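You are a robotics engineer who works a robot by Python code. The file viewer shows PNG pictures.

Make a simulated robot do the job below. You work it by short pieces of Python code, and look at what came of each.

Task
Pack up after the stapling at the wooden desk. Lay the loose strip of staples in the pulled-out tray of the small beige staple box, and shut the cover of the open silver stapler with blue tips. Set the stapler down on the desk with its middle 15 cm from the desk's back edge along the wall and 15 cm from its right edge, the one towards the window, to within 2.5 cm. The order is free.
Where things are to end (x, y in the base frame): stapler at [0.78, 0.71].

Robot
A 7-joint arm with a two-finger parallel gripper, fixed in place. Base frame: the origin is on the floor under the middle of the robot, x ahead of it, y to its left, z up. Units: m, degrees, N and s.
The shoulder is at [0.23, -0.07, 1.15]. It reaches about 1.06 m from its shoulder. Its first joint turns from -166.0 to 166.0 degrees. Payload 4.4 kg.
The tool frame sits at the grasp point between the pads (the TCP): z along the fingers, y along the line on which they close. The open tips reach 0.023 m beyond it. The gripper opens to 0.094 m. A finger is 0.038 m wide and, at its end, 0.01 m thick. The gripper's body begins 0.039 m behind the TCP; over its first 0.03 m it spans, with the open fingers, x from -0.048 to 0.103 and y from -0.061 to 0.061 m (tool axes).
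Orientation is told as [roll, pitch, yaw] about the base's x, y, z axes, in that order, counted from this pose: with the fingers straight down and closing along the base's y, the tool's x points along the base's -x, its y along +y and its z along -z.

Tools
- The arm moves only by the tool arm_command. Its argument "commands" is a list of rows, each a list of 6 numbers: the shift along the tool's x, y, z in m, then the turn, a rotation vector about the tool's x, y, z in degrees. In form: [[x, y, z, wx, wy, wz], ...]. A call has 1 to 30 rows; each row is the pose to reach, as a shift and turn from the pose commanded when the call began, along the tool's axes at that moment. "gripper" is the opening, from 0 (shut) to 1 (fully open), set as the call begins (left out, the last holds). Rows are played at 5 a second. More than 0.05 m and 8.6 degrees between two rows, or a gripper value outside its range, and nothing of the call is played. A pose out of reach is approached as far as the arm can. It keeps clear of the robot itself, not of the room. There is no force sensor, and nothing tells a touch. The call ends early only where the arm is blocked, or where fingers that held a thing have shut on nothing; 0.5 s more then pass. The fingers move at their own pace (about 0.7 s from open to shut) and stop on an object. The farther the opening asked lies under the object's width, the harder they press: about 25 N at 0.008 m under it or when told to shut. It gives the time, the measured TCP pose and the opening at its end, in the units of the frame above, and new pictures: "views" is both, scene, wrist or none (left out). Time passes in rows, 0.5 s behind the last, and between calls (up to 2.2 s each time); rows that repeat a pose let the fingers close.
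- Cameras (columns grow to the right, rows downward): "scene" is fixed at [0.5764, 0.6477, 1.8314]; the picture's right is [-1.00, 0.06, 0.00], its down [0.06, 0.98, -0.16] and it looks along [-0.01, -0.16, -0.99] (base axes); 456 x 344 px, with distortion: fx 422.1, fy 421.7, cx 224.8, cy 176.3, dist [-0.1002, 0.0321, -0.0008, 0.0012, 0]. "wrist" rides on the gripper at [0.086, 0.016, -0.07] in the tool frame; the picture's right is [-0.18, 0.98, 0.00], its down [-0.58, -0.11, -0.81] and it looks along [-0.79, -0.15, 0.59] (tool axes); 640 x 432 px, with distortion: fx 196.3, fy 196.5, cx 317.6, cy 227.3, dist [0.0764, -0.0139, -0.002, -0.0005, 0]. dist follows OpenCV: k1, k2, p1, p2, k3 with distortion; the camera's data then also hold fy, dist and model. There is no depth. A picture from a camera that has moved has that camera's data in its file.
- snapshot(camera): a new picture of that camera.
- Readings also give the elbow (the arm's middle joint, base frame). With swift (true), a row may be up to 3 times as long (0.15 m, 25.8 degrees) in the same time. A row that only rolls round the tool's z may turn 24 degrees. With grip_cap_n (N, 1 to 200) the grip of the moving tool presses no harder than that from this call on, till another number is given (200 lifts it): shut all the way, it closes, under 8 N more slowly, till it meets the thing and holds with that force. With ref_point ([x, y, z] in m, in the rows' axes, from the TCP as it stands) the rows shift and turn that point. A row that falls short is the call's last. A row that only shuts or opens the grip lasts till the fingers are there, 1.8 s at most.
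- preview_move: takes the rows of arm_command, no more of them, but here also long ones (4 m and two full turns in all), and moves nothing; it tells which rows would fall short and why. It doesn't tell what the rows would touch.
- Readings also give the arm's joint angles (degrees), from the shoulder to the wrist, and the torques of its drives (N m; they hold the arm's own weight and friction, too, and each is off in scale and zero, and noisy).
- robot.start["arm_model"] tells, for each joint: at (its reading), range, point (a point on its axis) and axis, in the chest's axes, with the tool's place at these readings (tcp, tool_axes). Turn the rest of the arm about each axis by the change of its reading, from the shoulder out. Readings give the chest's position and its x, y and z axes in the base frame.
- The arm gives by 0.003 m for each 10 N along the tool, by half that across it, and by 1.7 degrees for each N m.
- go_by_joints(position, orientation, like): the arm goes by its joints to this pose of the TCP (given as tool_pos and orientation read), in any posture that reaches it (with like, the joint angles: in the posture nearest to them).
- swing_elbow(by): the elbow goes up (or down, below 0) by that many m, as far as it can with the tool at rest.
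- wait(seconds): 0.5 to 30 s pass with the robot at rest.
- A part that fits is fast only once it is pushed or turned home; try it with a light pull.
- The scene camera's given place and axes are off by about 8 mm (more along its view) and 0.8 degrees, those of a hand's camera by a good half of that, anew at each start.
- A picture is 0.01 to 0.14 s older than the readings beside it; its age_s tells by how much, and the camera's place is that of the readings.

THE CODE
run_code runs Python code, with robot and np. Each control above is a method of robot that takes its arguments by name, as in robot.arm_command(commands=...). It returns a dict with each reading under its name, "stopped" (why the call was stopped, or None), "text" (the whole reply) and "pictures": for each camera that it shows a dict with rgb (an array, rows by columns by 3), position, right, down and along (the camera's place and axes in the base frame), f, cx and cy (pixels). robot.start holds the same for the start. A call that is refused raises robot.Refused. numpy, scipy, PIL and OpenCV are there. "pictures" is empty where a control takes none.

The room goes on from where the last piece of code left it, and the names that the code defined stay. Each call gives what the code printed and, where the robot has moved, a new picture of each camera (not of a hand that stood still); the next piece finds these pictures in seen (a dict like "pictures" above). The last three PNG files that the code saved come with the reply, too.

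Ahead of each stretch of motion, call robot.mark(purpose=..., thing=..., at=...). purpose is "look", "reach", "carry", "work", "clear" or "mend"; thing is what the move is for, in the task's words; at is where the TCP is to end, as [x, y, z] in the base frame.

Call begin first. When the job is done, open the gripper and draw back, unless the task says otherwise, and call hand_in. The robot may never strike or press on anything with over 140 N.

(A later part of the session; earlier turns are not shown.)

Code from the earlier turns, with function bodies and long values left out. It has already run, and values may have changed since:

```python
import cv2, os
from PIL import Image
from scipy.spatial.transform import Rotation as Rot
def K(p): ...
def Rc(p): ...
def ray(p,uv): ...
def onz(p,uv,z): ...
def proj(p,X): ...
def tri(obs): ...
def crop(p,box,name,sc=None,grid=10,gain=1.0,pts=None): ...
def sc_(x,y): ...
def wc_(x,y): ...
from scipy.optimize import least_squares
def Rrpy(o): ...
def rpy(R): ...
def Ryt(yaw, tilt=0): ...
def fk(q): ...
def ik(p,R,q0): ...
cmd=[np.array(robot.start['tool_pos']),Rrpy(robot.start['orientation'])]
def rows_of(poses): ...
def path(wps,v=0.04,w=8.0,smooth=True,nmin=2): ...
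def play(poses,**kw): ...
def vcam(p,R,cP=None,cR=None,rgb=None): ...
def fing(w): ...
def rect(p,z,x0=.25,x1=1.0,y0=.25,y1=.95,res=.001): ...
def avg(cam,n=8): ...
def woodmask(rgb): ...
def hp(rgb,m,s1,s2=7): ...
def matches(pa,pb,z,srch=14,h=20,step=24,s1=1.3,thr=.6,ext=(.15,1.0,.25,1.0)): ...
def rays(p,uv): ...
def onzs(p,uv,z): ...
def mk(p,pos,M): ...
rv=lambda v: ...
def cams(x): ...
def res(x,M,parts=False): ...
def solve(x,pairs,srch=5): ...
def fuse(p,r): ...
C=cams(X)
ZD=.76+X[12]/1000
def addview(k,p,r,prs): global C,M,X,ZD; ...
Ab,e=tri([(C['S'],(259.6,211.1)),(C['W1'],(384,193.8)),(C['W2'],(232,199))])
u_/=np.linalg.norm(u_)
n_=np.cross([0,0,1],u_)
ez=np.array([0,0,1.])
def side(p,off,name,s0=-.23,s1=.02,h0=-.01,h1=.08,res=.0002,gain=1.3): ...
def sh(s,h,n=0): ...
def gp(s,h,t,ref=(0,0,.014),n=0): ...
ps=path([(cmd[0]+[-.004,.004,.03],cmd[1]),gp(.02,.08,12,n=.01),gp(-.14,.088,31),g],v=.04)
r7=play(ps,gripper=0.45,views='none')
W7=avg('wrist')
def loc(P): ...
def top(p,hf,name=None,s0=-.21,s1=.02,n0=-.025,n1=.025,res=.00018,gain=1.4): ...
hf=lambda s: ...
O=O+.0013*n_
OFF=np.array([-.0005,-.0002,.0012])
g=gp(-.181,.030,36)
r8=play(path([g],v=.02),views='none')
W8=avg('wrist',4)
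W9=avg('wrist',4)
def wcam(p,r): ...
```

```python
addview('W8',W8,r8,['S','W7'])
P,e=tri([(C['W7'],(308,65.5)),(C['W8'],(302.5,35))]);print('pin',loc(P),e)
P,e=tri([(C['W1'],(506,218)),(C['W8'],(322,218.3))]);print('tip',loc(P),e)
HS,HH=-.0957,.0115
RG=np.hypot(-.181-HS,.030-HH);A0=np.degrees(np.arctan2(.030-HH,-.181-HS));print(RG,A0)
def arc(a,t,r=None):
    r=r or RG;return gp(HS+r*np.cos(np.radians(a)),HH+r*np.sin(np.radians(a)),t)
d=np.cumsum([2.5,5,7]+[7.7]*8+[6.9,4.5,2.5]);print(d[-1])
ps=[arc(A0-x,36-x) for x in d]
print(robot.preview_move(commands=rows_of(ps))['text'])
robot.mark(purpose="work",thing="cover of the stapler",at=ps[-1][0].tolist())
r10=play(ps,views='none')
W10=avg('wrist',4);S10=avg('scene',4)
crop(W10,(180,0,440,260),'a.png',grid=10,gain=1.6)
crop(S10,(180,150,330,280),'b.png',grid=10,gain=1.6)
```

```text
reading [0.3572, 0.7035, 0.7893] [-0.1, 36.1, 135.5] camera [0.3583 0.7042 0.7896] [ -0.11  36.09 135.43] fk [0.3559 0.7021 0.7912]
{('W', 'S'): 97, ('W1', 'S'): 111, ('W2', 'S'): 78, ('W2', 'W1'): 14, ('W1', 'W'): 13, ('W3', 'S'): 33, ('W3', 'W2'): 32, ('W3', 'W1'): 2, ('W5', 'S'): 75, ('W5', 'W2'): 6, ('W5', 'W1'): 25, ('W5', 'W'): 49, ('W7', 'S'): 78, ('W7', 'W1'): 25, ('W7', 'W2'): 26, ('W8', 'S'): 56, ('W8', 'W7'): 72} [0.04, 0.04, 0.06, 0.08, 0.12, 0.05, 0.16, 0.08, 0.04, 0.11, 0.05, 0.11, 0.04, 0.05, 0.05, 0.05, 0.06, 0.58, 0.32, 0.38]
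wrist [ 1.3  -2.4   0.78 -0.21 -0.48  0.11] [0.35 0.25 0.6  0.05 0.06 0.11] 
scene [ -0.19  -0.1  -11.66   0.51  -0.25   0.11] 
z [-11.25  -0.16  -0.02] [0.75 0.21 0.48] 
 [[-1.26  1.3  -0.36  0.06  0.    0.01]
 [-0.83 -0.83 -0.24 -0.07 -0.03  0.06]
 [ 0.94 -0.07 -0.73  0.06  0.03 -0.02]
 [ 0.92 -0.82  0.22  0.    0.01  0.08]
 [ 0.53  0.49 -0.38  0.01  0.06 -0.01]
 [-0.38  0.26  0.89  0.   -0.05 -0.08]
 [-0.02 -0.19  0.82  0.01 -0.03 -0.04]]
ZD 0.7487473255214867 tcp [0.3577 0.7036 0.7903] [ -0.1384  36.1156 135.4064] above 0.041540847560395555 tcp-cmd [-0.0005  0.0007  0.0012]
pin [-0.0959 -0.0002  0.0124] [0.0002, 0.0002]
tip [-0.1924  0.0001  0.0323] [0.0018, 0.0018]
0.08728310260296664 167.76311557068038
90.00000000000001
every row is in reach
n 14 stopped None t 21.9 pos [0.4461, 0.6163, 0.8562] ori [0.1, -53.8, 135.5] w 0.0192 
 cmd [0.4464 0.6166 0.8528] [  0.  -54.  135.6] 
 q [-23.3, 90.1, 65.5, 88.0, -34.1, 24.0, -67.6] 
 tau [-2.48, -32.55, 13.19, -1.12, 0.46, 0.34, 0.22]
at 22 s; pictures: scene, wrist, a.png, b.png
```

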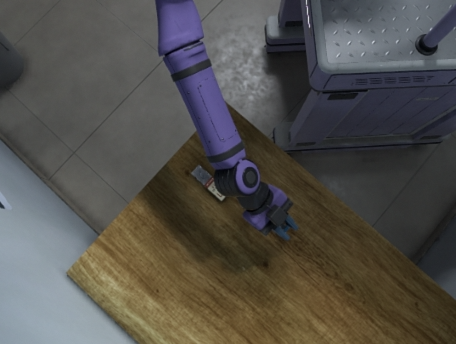

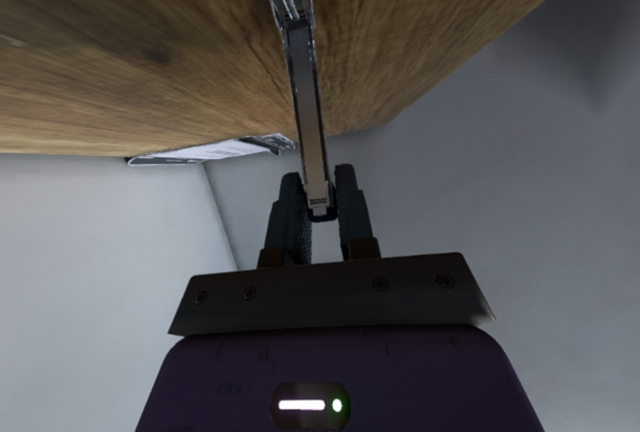

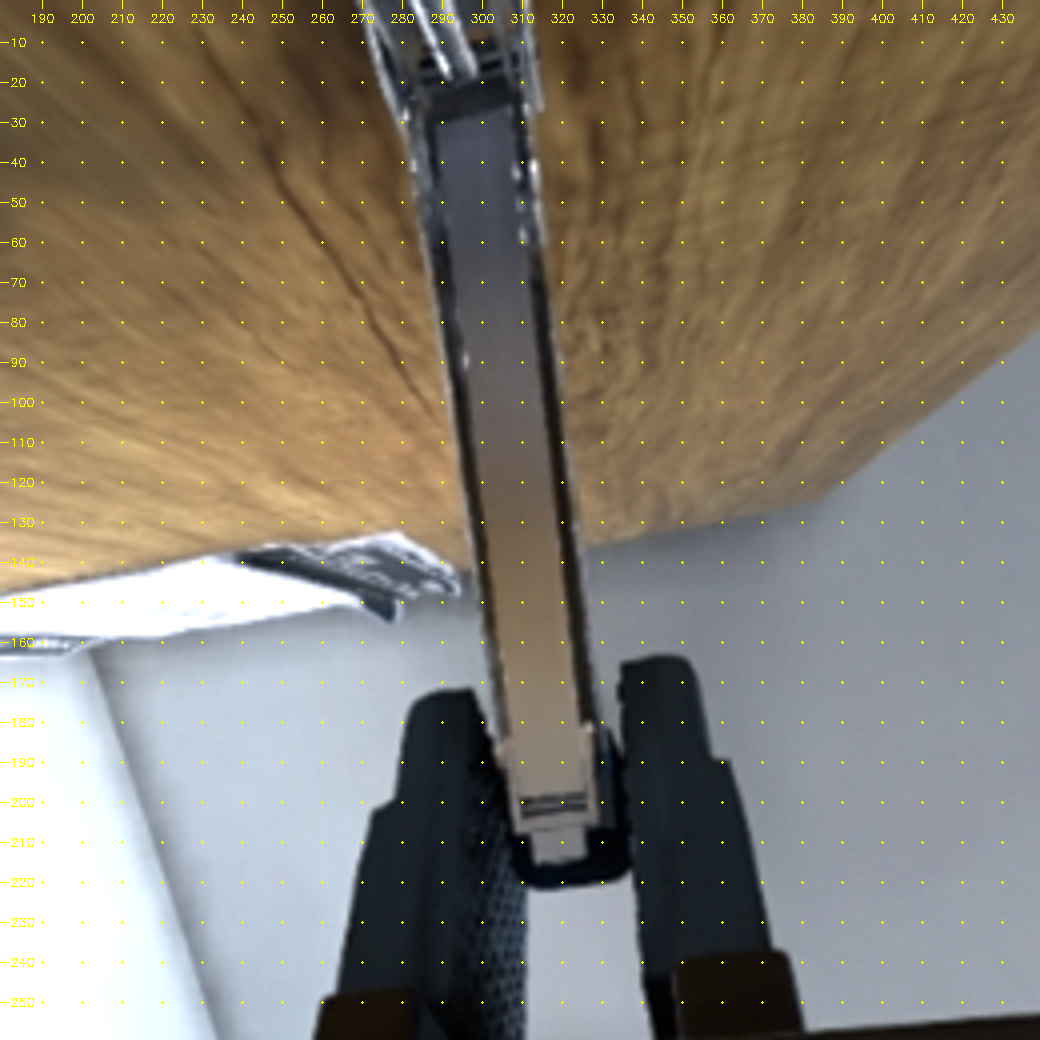

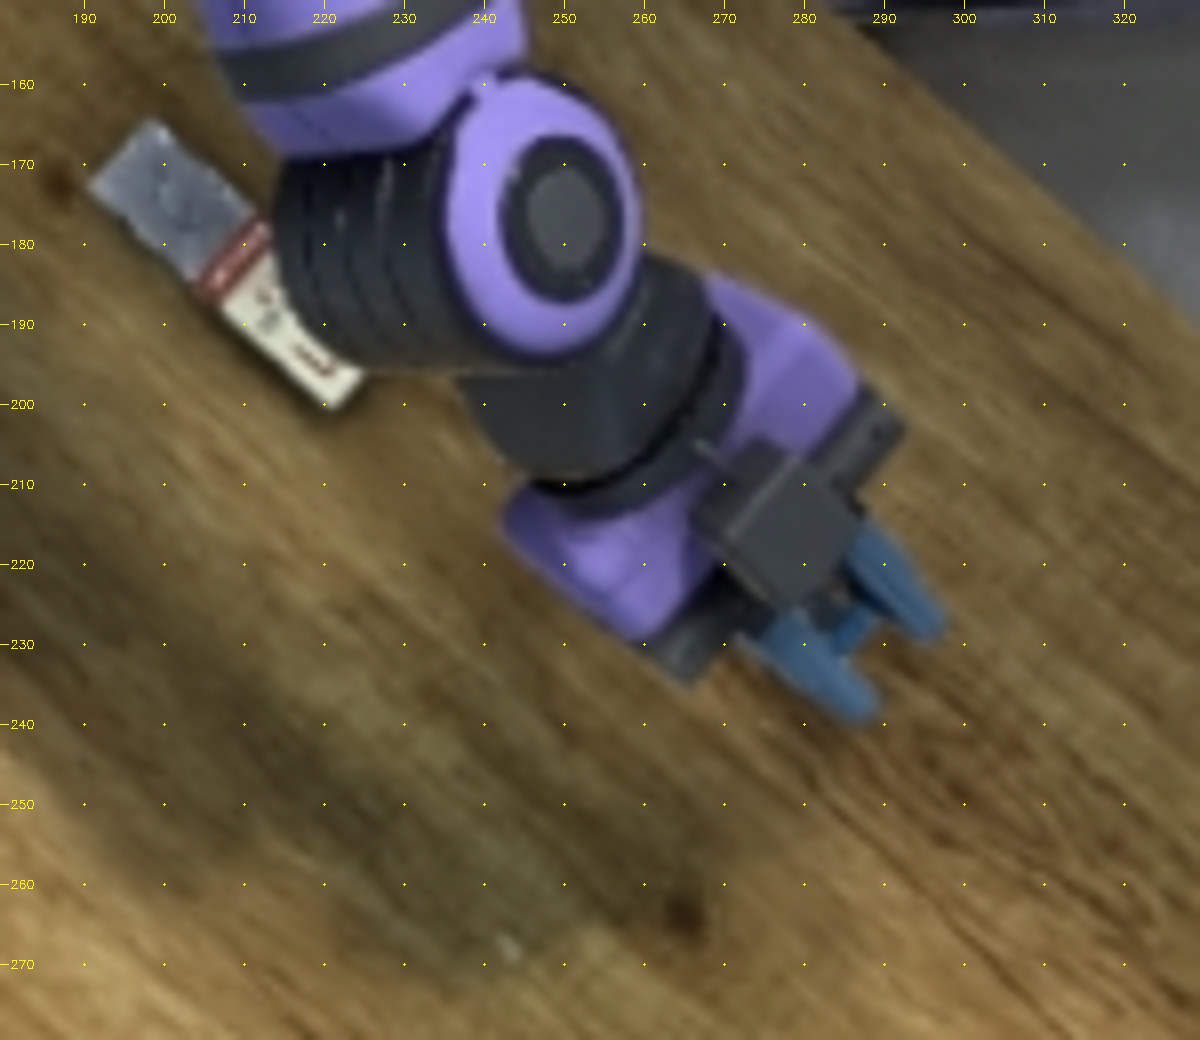

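```python
addview('W10',W10,r10,['S','W7','W8'])
c=C['W10']
def handpose(c,pin,tab,tip):
    # rigid cover: points in its first (open) place, as (s,h)
    Q=np.array([[-.0959,.012],[-.1812,.0425],[-.192,.031]])
    def f(x):
        a=np.radians(x[3]);Rm=np.array([[np.cos(a),np.sin(a)],[-np.sin(a),np.cos(a)]]);q=(Q-Q[0])@Rm.T+x[:2]
        P=O+np.outer(q[:,0],u_)+np.outer(q[:,1],ez)+x[2]*n_
        g=(np.array([-.181,.030])-Q[0])@Rm.T+x[:2];G=loc(c['tp']+c['tR']@[0,0,.014])[[0,2]]
        return np.r_[(proj(c,P)-np.array([pin,tab,tip])).ravel(),(g-G)/.004]
    s=least_squares(f,[-.09,.012,0,70],x_scale=[.001,.001,.001,1]);return s.x,s.fun.round(1)
print(handpose(C['W8'],(302.5,35),(318,204),(322,218.3)))
print(handpose(c,(295,14),(319.5,215),(322,220.5)))
for h in(.012,.016,.02): print(loc(onz(c,(295,14),ZD+h)),loc(onz(c,(279,27),ZD+h)),loc(onz(c,(315,24),ZD+h)))
print(loc(c['position']),loc(c['tp']+c['tR']@[0,0,.014]))
crop(W10,(230,0,370,80),'a.png',grid=10,gain=2)
```

```text
reading [0.4461, 0.6163, 0.8562] [0.1, -53.8, 135.5] camera [0.4464 0.6156 0.856 ] [  0.25 -53.87 135.33] fk [0.4436 0.6155 0.8571]
{('W', 'S'): 97, ('W1', 'S'): 111, ('W2', 'S'): 79, ('W2', 'W1'): 15, ('W1', 'W'): 13, ('W3', 'S'): 33, ('W3', 'W2'): 32, ('W3', 'W1'): 2, ('W5', 'S'): 75, ('W5', 'W2'): 6, ('W5', 'W1'): 25, ('W5', 'W'): 49, ('W7', 'S'): 78, ('W7', 'W1'): 25, ('W7', 'W2'): 26, ('W8', 'S'): 57, ('W8', 'W7'): 73, ('W10', 'S'): 3, ('W10', 'W7'): 1, ('W10', 'W8'): 2} [0.04, 0.04, 0.06, 0.07, 0.11, 0.05, 0.17, 0.09, 0.04, 0.11, 0.05, 0.11, 0.05, 0.05, 0.06, 0.04, 0.04, 0.03, 0.04, 0.05, 0.69, 0.32, 0.36]
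wrist [ 1.49 -2.37  0.33 -0.21 -0.48  0.12] [0.36 0.25 0.57 0.05 0.06 0.1 ] 
scene [ -0.13  -0.   -10.97   0.51  -0.24   0.1 ] 
z [-10.62  -0.11  -0.24] [0.7  0.21 0.48] 
 [[-1.12  1.27 -0.22  0.07 -0.    0.01]
 [-0.78 -0.64 -0.04 -0.07 -0.04  0.06]
 [ 0.76  0.11 -0.52  0.07  0.04 -0.03]
 [ 0.74 -0.64  0.42  0.01  0.01  0.07]
 [ 0.37  0.66 -0.18  0.02  0.06 -0.01]
 [-0.35  0.27  1.06  0.01 -0.05 -0.08]
 [ 0.   -0.15  0.99  0.01 -0.03 -0.04]
 [ 0.23 -0.69 -1.51 -0.02 -0.03  0.01]]
ZD 0.7493791756397098 tcp [0.4465 0.6153 0.8546] [  0.1653 -53.7959 135.4374] above 0.1052277852105784 tcp-cmd [ 0.0001 -0.0013  0.0018]
(array([-0.093 ,  0.0048, -0.0001, 81.1304]), array([ 1.2,  1.8, -5.2,  1.3, -6.3,  1.3, 23.3, 15.4]))
(array([-0.0764,  0.0119, -0.0002, 79.5955]), array([-1.8,  0.3,  0.4, -1.4,  2. ,  1. ,  0.5,  0.4]))
[-0.0756 -0.0011  0.0124] [-0.0809  0.0081  0.0124] [-0.0858 -0.009   0.0124]
[-0.0682 -0.0019  0.0164] [-0.0731  0.0067  0.0164] [-0.0777 -0.0093  0.0164]
[-0.0608 -0.0027  0.0204] [-0.0654  0.0053  0.0204] [-0.0697 -0.0097  0.0204]
[ 0.0425 -0.0142  0.076 ] [-0.076  -0.0004  0.0974]
at 22 s; pictures: a.png
```

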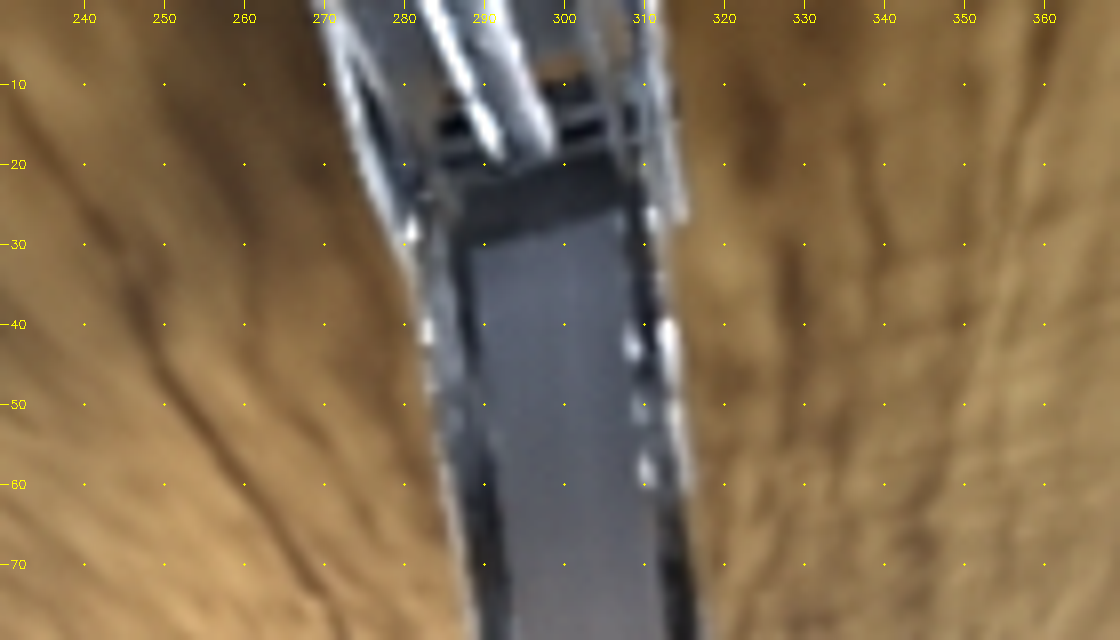

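```python
G0=loc(cmd[0]+OFF+cmd[1]@[0,0,.014]);print(G0)
d=np.cumsum([0.5,3,6]+[8.2]*10+[6.5,4,2]);print(d[-1])
ps=[gp(G0[0]+.001*x/d[-1],G0[2]-.001*x/d[-1],-54+x) for x in d]
print(robot.preview_move(commands=rows_of(ps))['text'])
robot.mark(purpose="reach",thing="cover of the stapler",at=ps[-1][0].tolist())
r11=play(ps,gripper=.36,views='none')
W11=avg('wrist',4);S11=avg('scene',8)
addview('W11',W11,r11,['S','W7','W2'])
crop(W11,(200,0,440,260),'a.png',grid=10,gain=1.6)
crop(S11,(180,150,330,280),'b.png',grid=10,gain=1.6)
```

```text
[-0.0772  0.      0.0968]
104.00000000000001
every row is in reach
n 16 stopped None t 25.7 pos [0.4306, 0.631, 0.8549] ori [0.4, 50.1, 136.0] w 0.0334 
 cmd [0.4313 0.6313 0.8526] [  0.   50.  135.6] 
 q [-78.0, 77.6, 10.7, 54.4, -47.5, 88.9, -33.1] 
 tau [-2.99, -41.74, 1.65, -9.65, -0.39, 1.37, 0.23]
 reading [0.4306, 0.631, 0.8549] [0.4, 50.1, 136.0] camera [0.4291 0.6307 0.8547] [  0.44  50.13 135.97] fk [0.428  0.6296 0.8567]
{('W', 'S'): 97, ('W1', 'S'): 111, ('W2', 'S'): 78, ('W2', 'W1'): 14, ('W1', 'W'): 13, ('W3', 'S'): 33, ('W3', 'W2'): 32, ('W3', 'W1'): 2, ('W5', 'S'): 75, ('W5', 'W2'): 6, ('W5', 'W1'): 25, ('W5', 'W'): 49, ('W7', 'S'): 78, ('W7', 'W1'): 25, ('W7', 'W2'): 26, ('W8', 'S'): 57, ('W8', 'W7'): 73, ('W10', 'S'): 50, ('W10', 'W7'): 35, ('W10', 'W8'): 34, ('W11', 'S'): 159, ('W11', 'W7'): 42, ('W11', 'W2'): 58} [0.04, 0.04, 0.05, 0.13, 0.12, 0.05, 0.17, 0.07, 0.04, 0.13, 0.06, 0.09, 0.04, 0.08, 0.07, 0.04, 0.04, 0.05, 0.11, 0.11, 0.05, 0.07, 0.11, 0.73, 0.31, 0.4]
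wrist [ 1.54 -2.31  0.2  -0.24 -0.46  0.18] [0.35 0.24 0.55 0.05 0.05 0.07] 
scene [  0.76   0.82 -11.7    0.45  -0.2    0.05] 
z [-10.5   -0.09  -0.27] [0.65 0.21 0.47] 
 [[-1.13  1.14 -0.36  0.04 -0.    0.03]
 [-0.82 -0.67 -0.1  -0.07 -0.07  0.06]
 [ 0.66  0.04 -0.47  0.07  0.02 -0.04]
 [ 0.66 -0.74  0.46  0.02 -0.    0.07]
 [ 0.2   0.47 -0.22  0.04  0.06  0.01]
 [-0.12  0.12  0.93 -0.01 -0.05 -0.08]
 [ 0.24 -0.33  0.88 -0.01 -0.03 -0.05]
 [ 0.48 -0.46 -1.72 -0.04  0.07  0.04]
 [-0.39  0.52  0.36 -0.04 -0.04 -0.01]]
ZD 0.7495022840410234 tcp [0.4294 0.6314 0.8552] [  0.4247  50.1684 135.9801] above 0.10567081211587626 tcp-cmd [-0.0019  0.0001  0.0026]
at 26 s; pictures: scene, wrist, a.png, b.png
```

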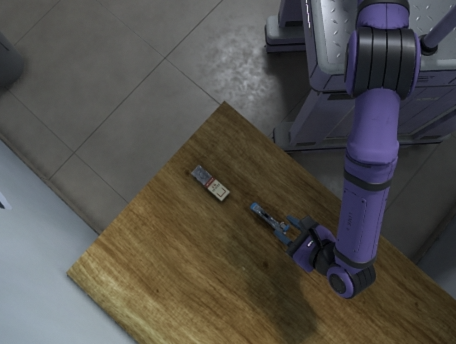

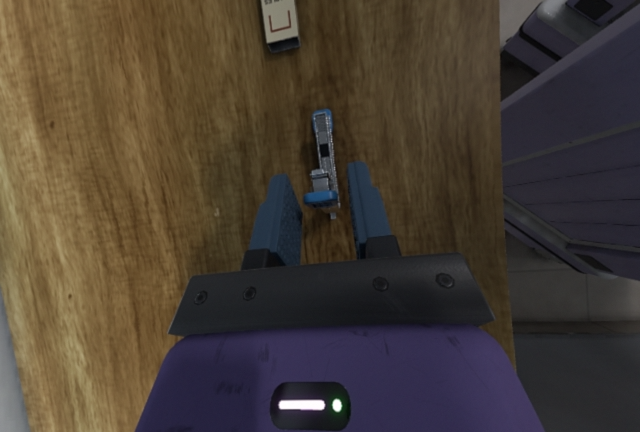

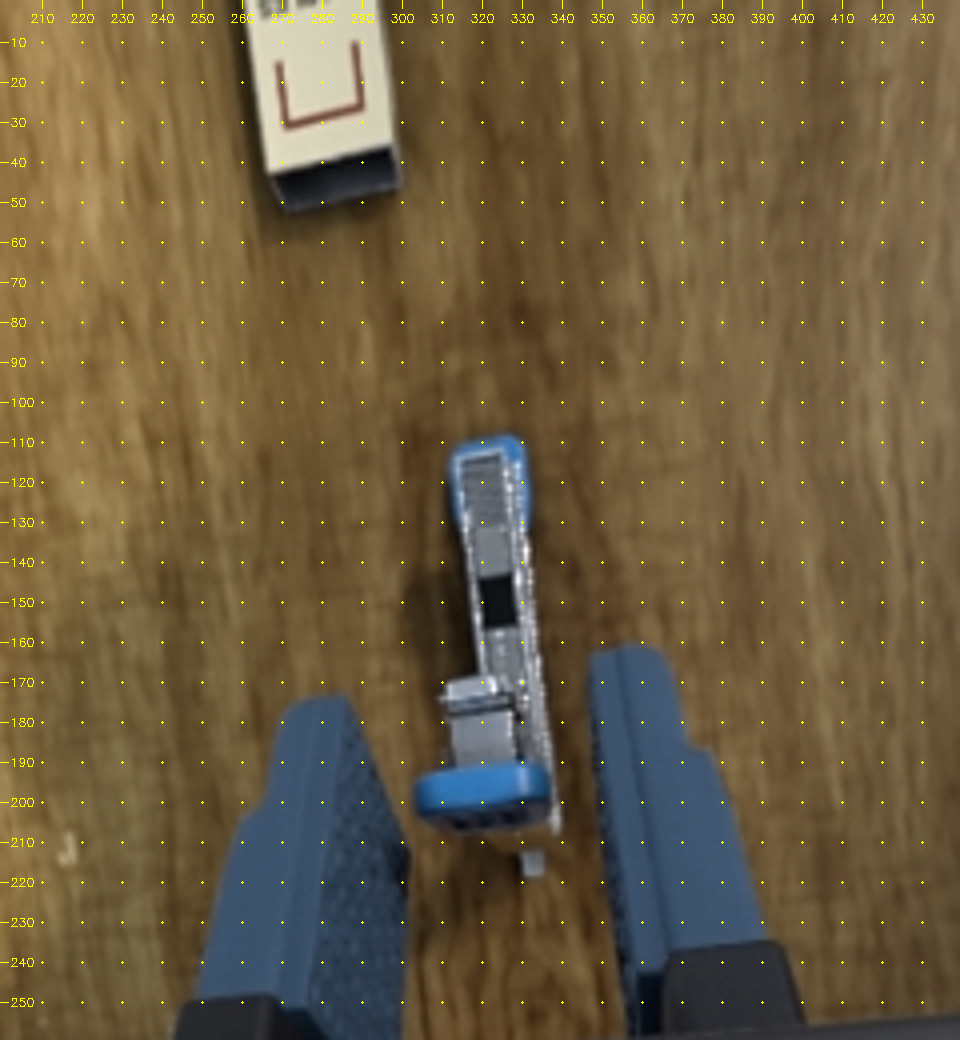

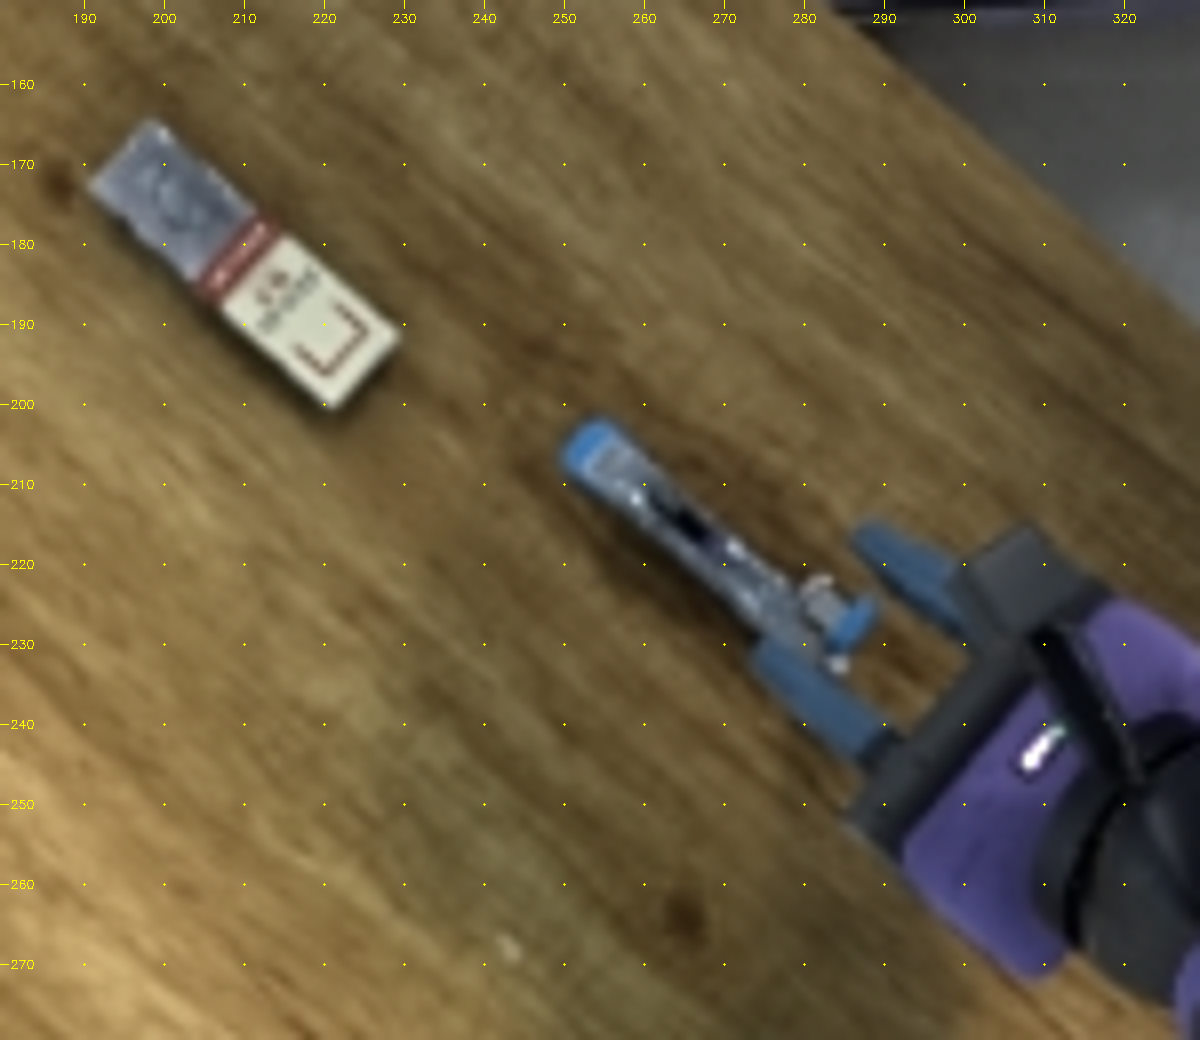

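```python
c=C['W11']
print('nose',loc(onz(c,(321,109),ZD+.0045)),loc(onz(C['S'],(251.6,203.8),ZD+.0045)),'old',loc(onz(C['S'],(257.4,209.1),ZD+.0045)))
print('sides',loc(onz(c,(311.5,119),ZD+.004)),loc(onz(c,(332,116),ZD+.003)))
print('tail',loc(onz(c,(333,218),ZD+.003)),loc(onz(C['S'],(284.2,232.5),ZD+.003)))
print('mag front',loc(onz(c,(319.3,113),ZD+.027)))
P,e=tri([(c,(320.5,196)),(C['S'],(286,227.3))]);print('tip',loc(P),e,loc(onz(c,(320.5,196),ZD+.109)))
print('tab',loc(onz(c,(317.3,169),ZD+.099)))
print('grip',loc(c['tp']+c['tR']@[0,0,.014]),loc(cmd[0]+OFF+cmd[1]@[0,0,.014]))
Sx=dict(C['S']);Sx['rgb']=S11['rgb']
Image.fromarray(np.vstack([top(p,lambda s:s*0+.005,s0=-.12,s1=.04,res=.00013) for p in(c,Sx,C['S'])])).save('top11.png')
```

```text
nose [ 0.0207 -0.0014  0.005 ] [ 0.0212 -0.0014  0.005 ] old [ 0.0014 -0.0008  0.005 ]
sides [0.0134 0.0095 0.0045] [ 0.0128 -0.0117  0.0035]
tail [-0.0905 -0.0008  0.0035] [-0.0879 -0.0004  0.0035]
mag front [ 0.0065 -0.0008  0.0275]
tip [-0.0746 -0.0013  0.1037] [0.0, 0.0] [-0.0752 -0.002   0.1095]
tab [-0.0584 -0.0009  0.0995]
grip [-0.0774 -0.0008  0.0972] [-0.0762  0.      0.0958]
at 26 s; pictures: top11.png
```

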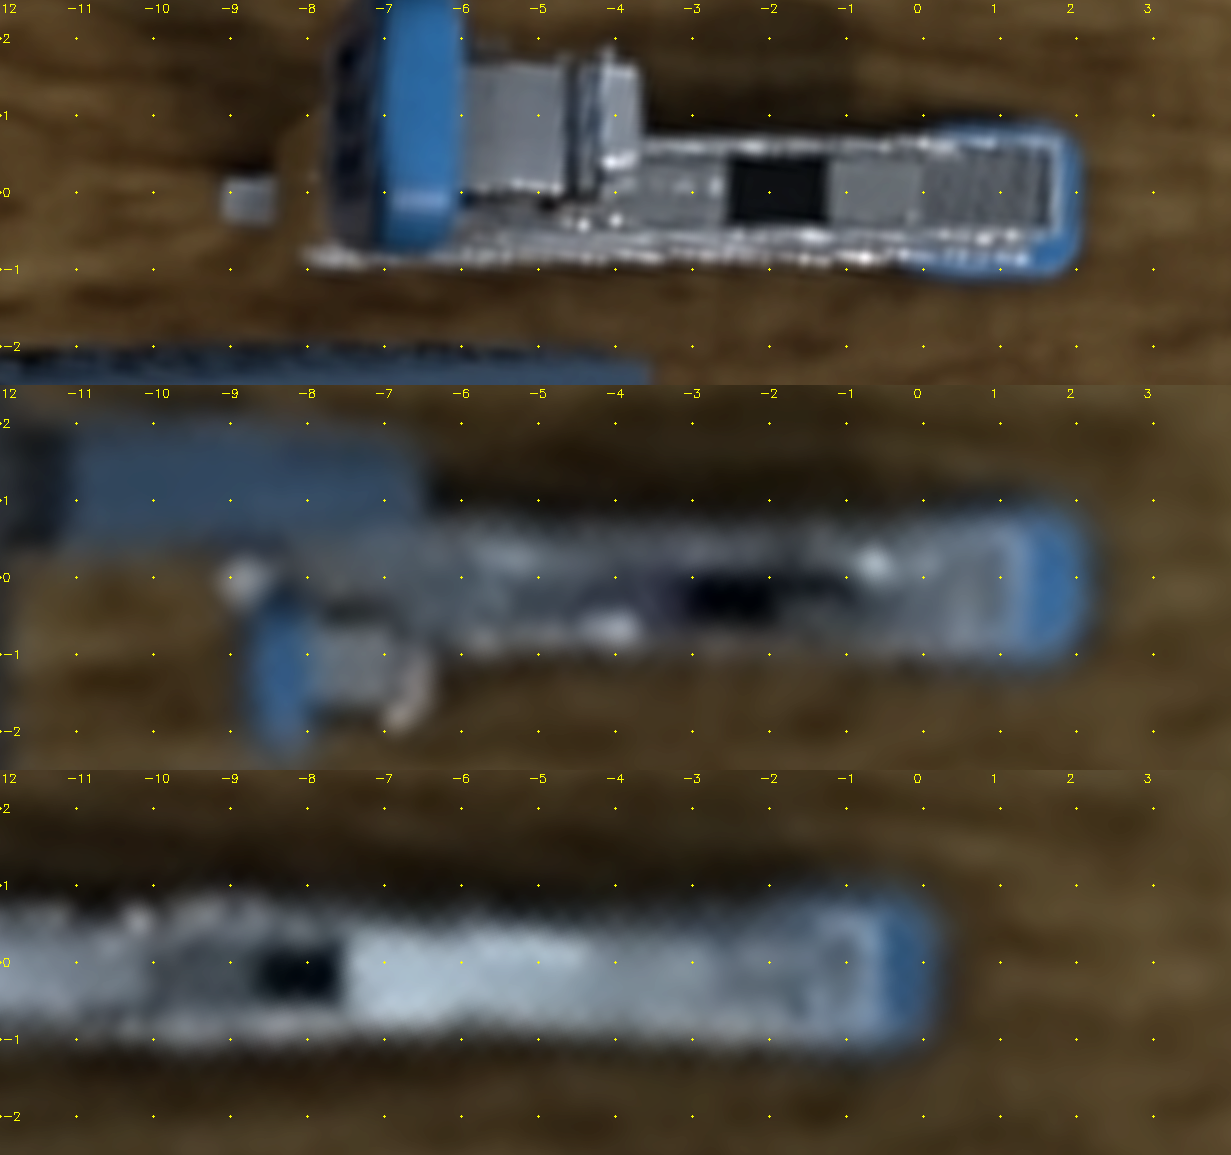

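```python
HP=sh(-.0752,.011);PB,RB=cmd[0].copy(),cmd[1].copy()
def swing(x):
    Q=Rot.from_rotvec(n_*np.radians(x)).as_matrix();return (HP+Q@(PB-HP),Q@RB)
print(rpy(swing(62)[1]),loc(swing(62)[0]+OFF+swing(62)[1]@[0,0,.014]))
assert abs(rpy(swing(62)[1])[1]+12)<1
d=np.cumsum([2.5,5]+[7]*6+[5.5,4,2]);print(d[-1])
ps=[swing(x) for x in d]
robot.mark(purpose="work",thing="cover of the stapler",at=swing(72)[0].tolist())
r12=play([(cmd[0],cmd[1])],gripper=0,grip_cap_n=10,views='wrist');W12=r12['pictures']['wrist']
assert .016<r12['width']<.022
r13=play(ps,views='none')
W13=avg('wrist',6)
crop(W12,(270,110,380,230),'a.png',grid=10,gain=1.8);crop(W13,(270,110,380,230),'b.png',grid=10,gain=1.8)
```

```text
[ -0.     -12.     135.5719] [-0.0008  0.      0.0517]
61.0
n 1 stopped None t 26.9 pos [0.4305, 0.6311, 0.8551] ori [0.0, 50.2, 135.8] w 0.0189 
 cmd [0.4313 0.6313 0.8526] [  0.   50.  135.6] 
 q [-78.1, 77.6, 10.6, 54.4, -47.5, 89.0, -33.0] 
 tau [-3.94, -40.58, 1.78, -9.62, -0.24, 1.38, 0.18]
n 11 stopped None t 29.6 pos [0.4939, 0.5694, 0.8141] ori [-0.2, -10.9, 135.9] w 0.0189 
 cmd [0.4942 0.5696 0.8145] [ -0.  -11.  135.6] 
 q [-43.4, 68.8, 33.7, 87.1, -41.0, 32.2, -43.7] 
 tau [-2.97, -37.63, 8.16, -6.33, 0.19, 0.45, 0.26]
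at 30 s; pictures: scene, wrist, a.png, b.png
```

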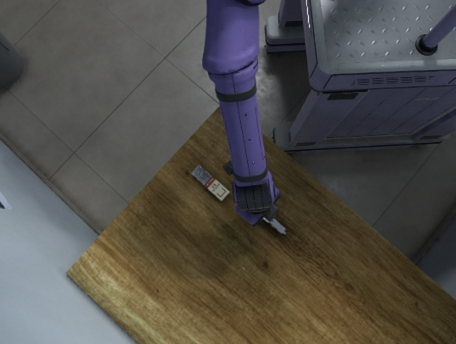

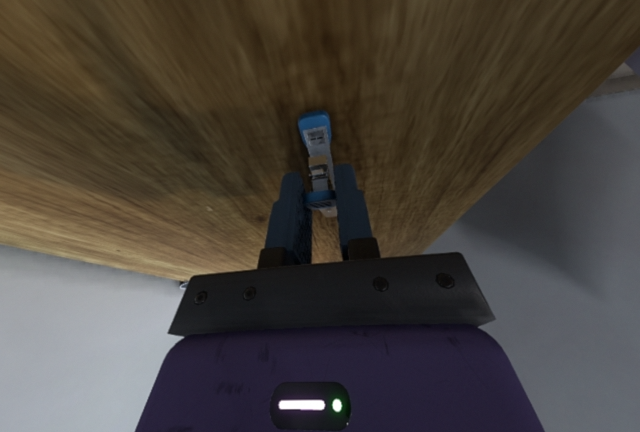

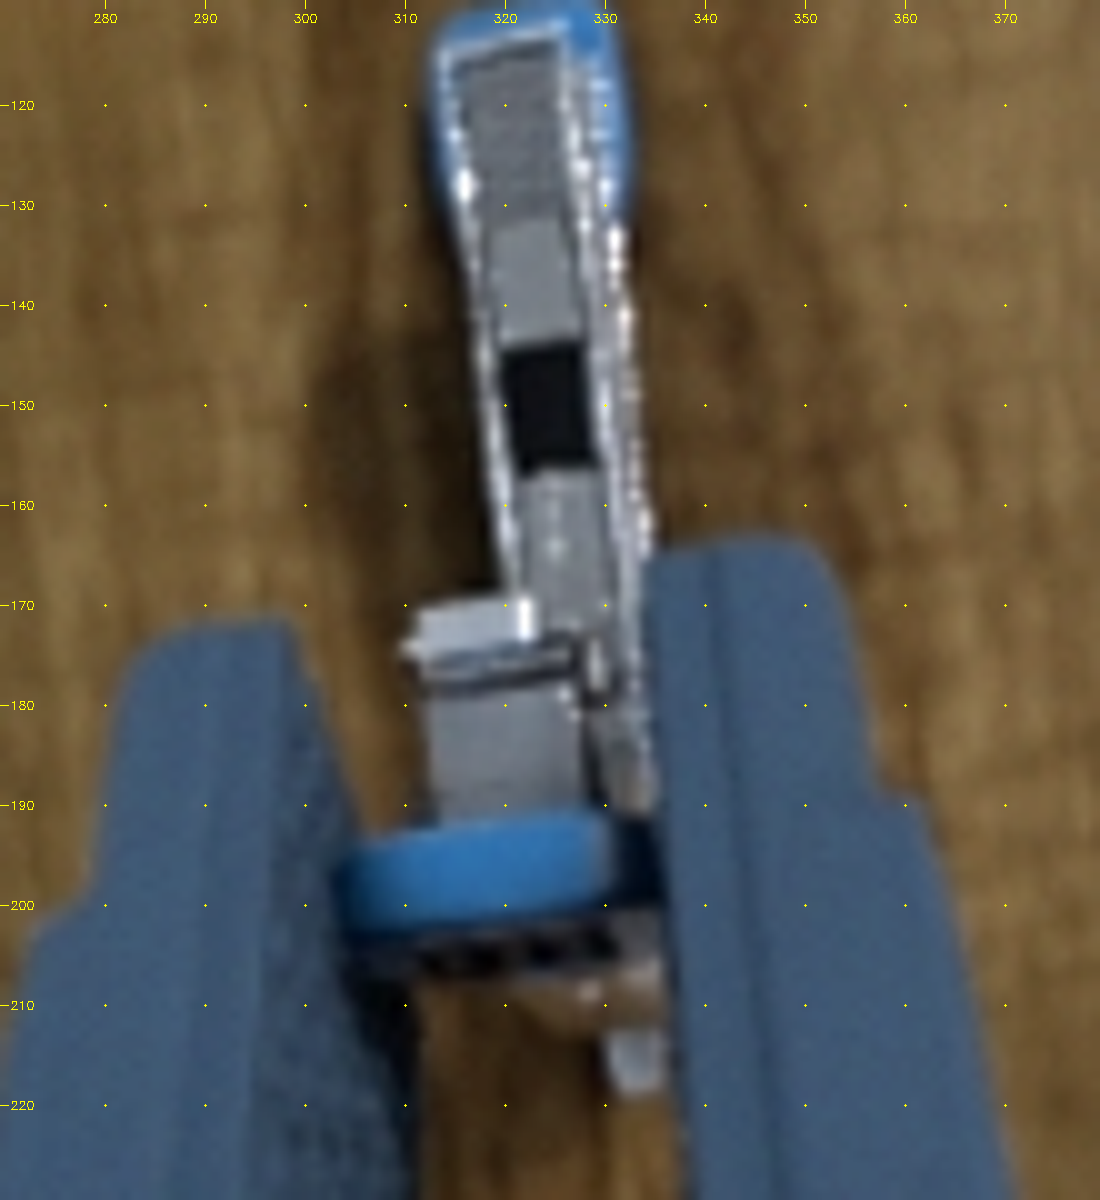

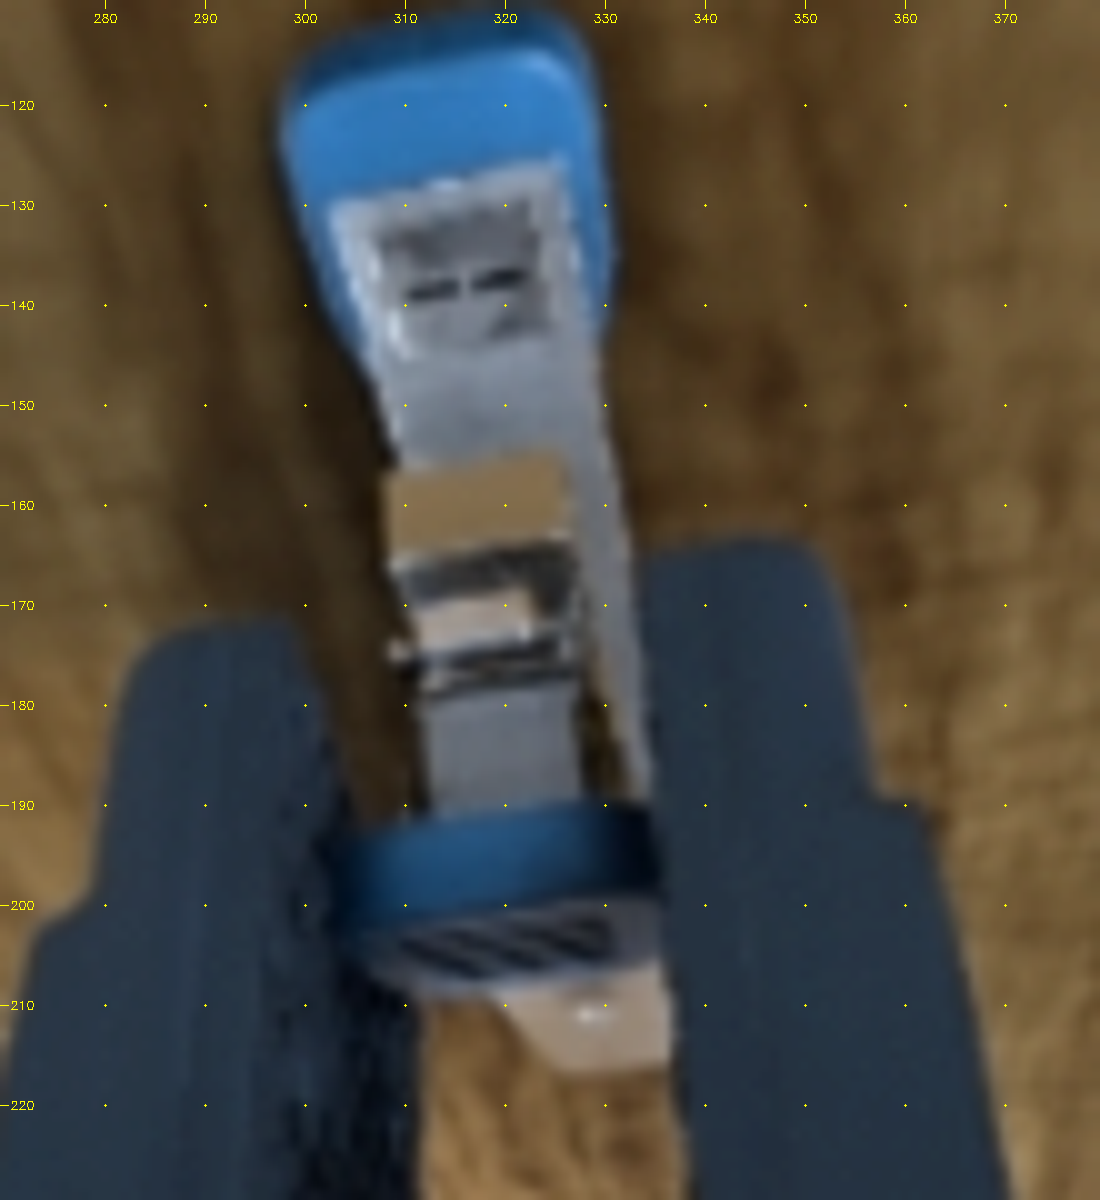

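```python
c=wcam(W13,r13)
print('anvil',loc(onz(c,(316,138),ZD+.0055)),'metal',loc(onz(c,(314,127.5),ZD+.0055)),'nose',loc(onz(c,(313,116.5),ZD+.005)),'mag top',loc(onz(c,(317,164),ZD+.0265)),'cam',loc(c['position']))
print('old metal',loc(Ab))
robot.mark(purpose="work",thing="cover of the stapler",at=swing(71)[0].tolist())
r14=play([swing(x) for x in(63.5,66.5,69,71)],views='none')
W14=avg('wrist',6)
crop(W14,(270,110,380,230),'a.png',grid=10,gain=1.8)
```

```text
reading [0.4939, 0.5694, 0.8141] [-0.2, -10.9, 135.9] camera [0.4939 0.5696 0.8139] [ -0.12 -10.85 135.81] fk [0.4903 0.5687 0.817 ]
anvil [0.0056 0.0007 0.006 ] metal [0.0134 0.0004 0.006 ] nose [ 0.0203 -0.0003  0.0055] mag top [0.0044 0.001  0.027 ] cam [ 0.1001 -0.0134  0.1164]
old metal [-0.0068 -0.0006  0.0055]
n 4 stopped None t 30.7 pos [0.4982, 0.5638, 0.8007] ori [-0.1, -21.1, 135.9] w 0.0189 
 cmd [0.5003 0.5637 0.8004] [ -0.  -21.  135.6] 
 q [-35.9, 73.3, 40.0, 88.2, -39.8, 27.3, -50.6] 
 tau [-3.66, -36.12, 10.22, -4.76, 0.39, 0.42, 0.21]
at 31 s; pictures: scene, wrist, a.png
```

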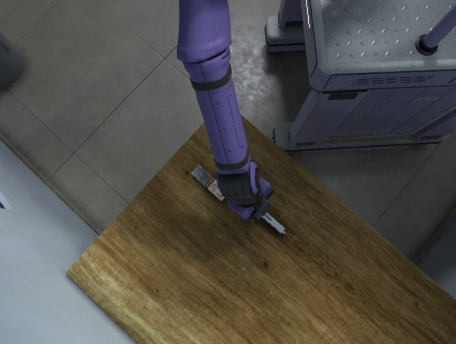

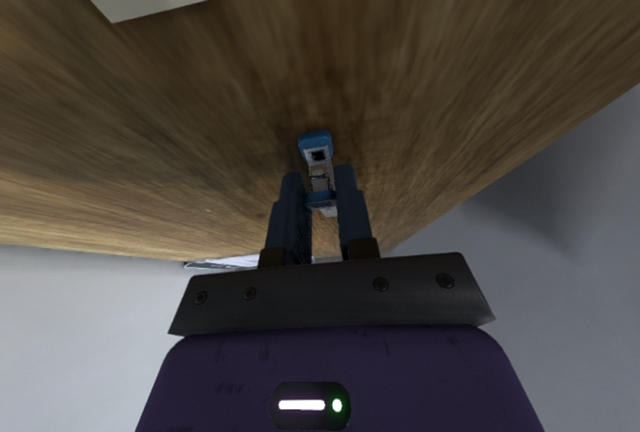

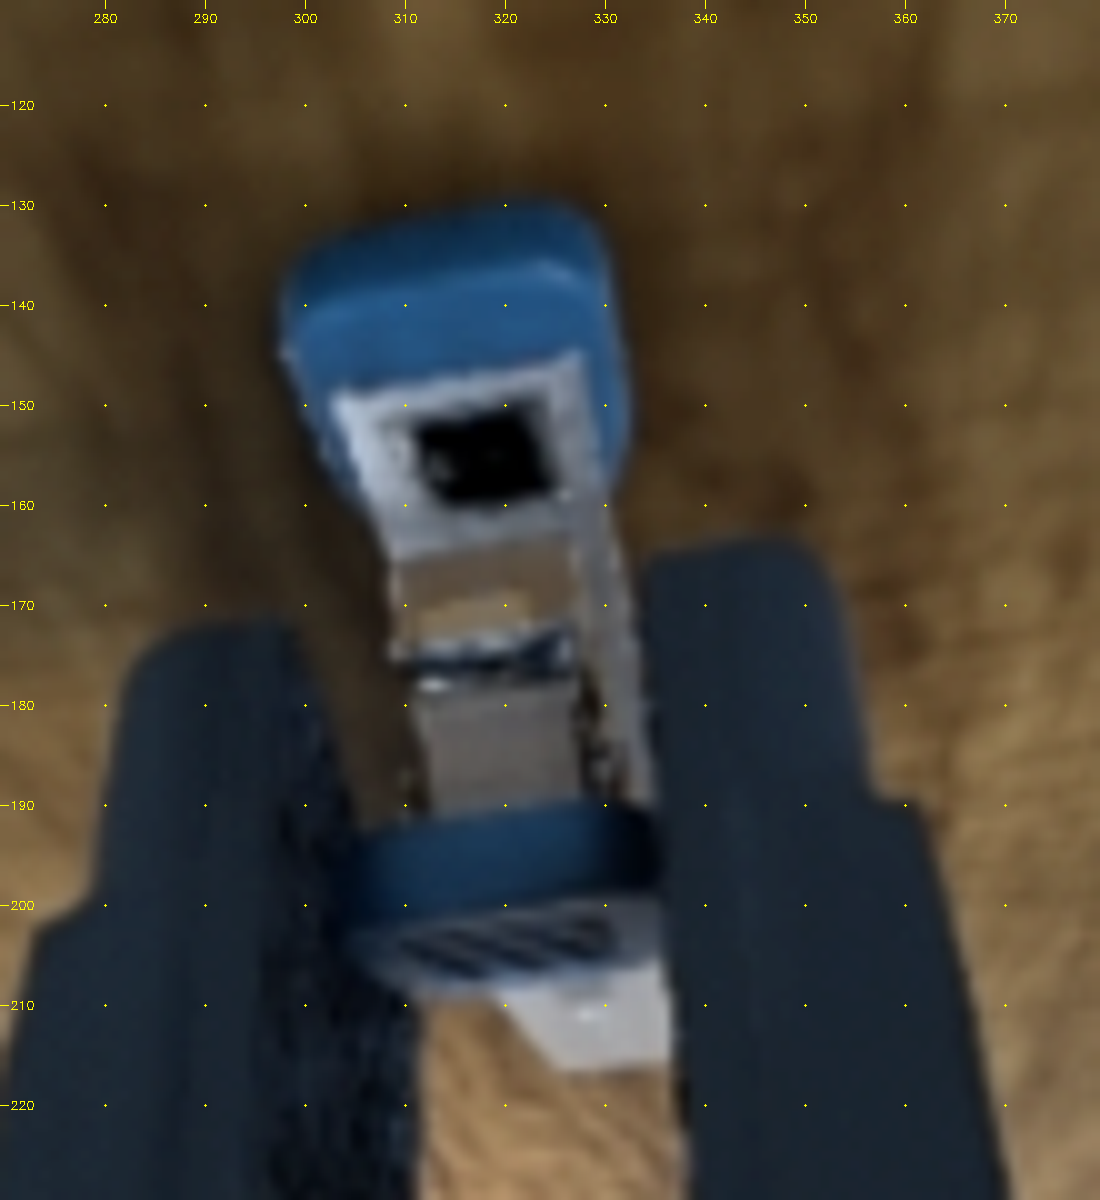

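```python
def polar(c,uv,r,H=(-.0758,.012)):
    o,d=ray(c,uv);o=loc(o);d=np.array([d@u_,d@n_,d@ez])
    a=d[[0,2]];b=o[[0,2]]-np.array(H);A=a@a;B=2*a@b;Cc=b@b-r*r;t=(-B-np.sqrt(B*B-4*A*Cc))/(2*A);p=o+t*d
    return p.round(4),round(float(np.degrees(np.arctan2(p[2]-H[1],p[0]-H[0]))),2)
c13=wcam(W13,r13);c14=wcam(W14,r14)
for c,b in((c13,155.5),(c14,164)):
    print('mag bottom',polar(c,(317,b),.083),'top',polar(c,(317.5,b+8.5),.083),'tab',polar(c,(317,169),.0906),'plate',polar(c,(318,175),.086),'blade',polar(c,(319,178),.082),'nose',polar(c,(320,196),.098))
crop(W14,(295,145,345,195),'a.png',grid=5,gain=2.2);crop(W13,(295,145,345,195),'b.png',grid=5,gain=2.2);crop(W10,(290,170,350,230),'c.png',grid=5,gain=2.2)
```

```text
reading [0.4939, 0.5694, 0.8141] [-0.2, -10.9, 135.9] camera [0.4939 0.5696 0.8139] [ -0.12 -10.85 135.81] fk [0.4903 0.5687 0.817 ]
 reading [0.4982, 0.5638, 0.8007] [-0.1, -21.1, 135.9] camera [0.4998 0.5625 0.7996] [ -0.08 -21.01 135.9 ] fk [0.4983 0.562  0.8021]
mag bottom (array([0.0066, 0.0004, 0.0222]), 7.08) top (array([0.0056, 0.0005, 0.0282]), 11.25) tab (array([0.0113, 0.0001, 0.0371]), 16.08) plate (array([0.0064, 0.0004, 0.0374]), 17.17) blade (array([0.0025, 0.0004, 0.0365]), 17.39) nose (array([ 0.0117, -0.0009,  0.0561]), 26.77)
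mag bottom (array([ 0.0072, -0.0002,  0.0141]), 1.48) top (array([ 0.0068, -0.0001,  0.0198]), 5.39) tab (array([ 0.0143, -0.0009,  0.0219]), 6.29) plate (array([ 0.0095, -0.0006,  0.0231]), 7.39) blade (array([ 0.0055, -0.0006,  0.0229]), 7.64) nose (array([ 0.018 , -0.0019,  0.0405]), 16.93)
at 31 s; pictures: a.png, b.png, c.png
```

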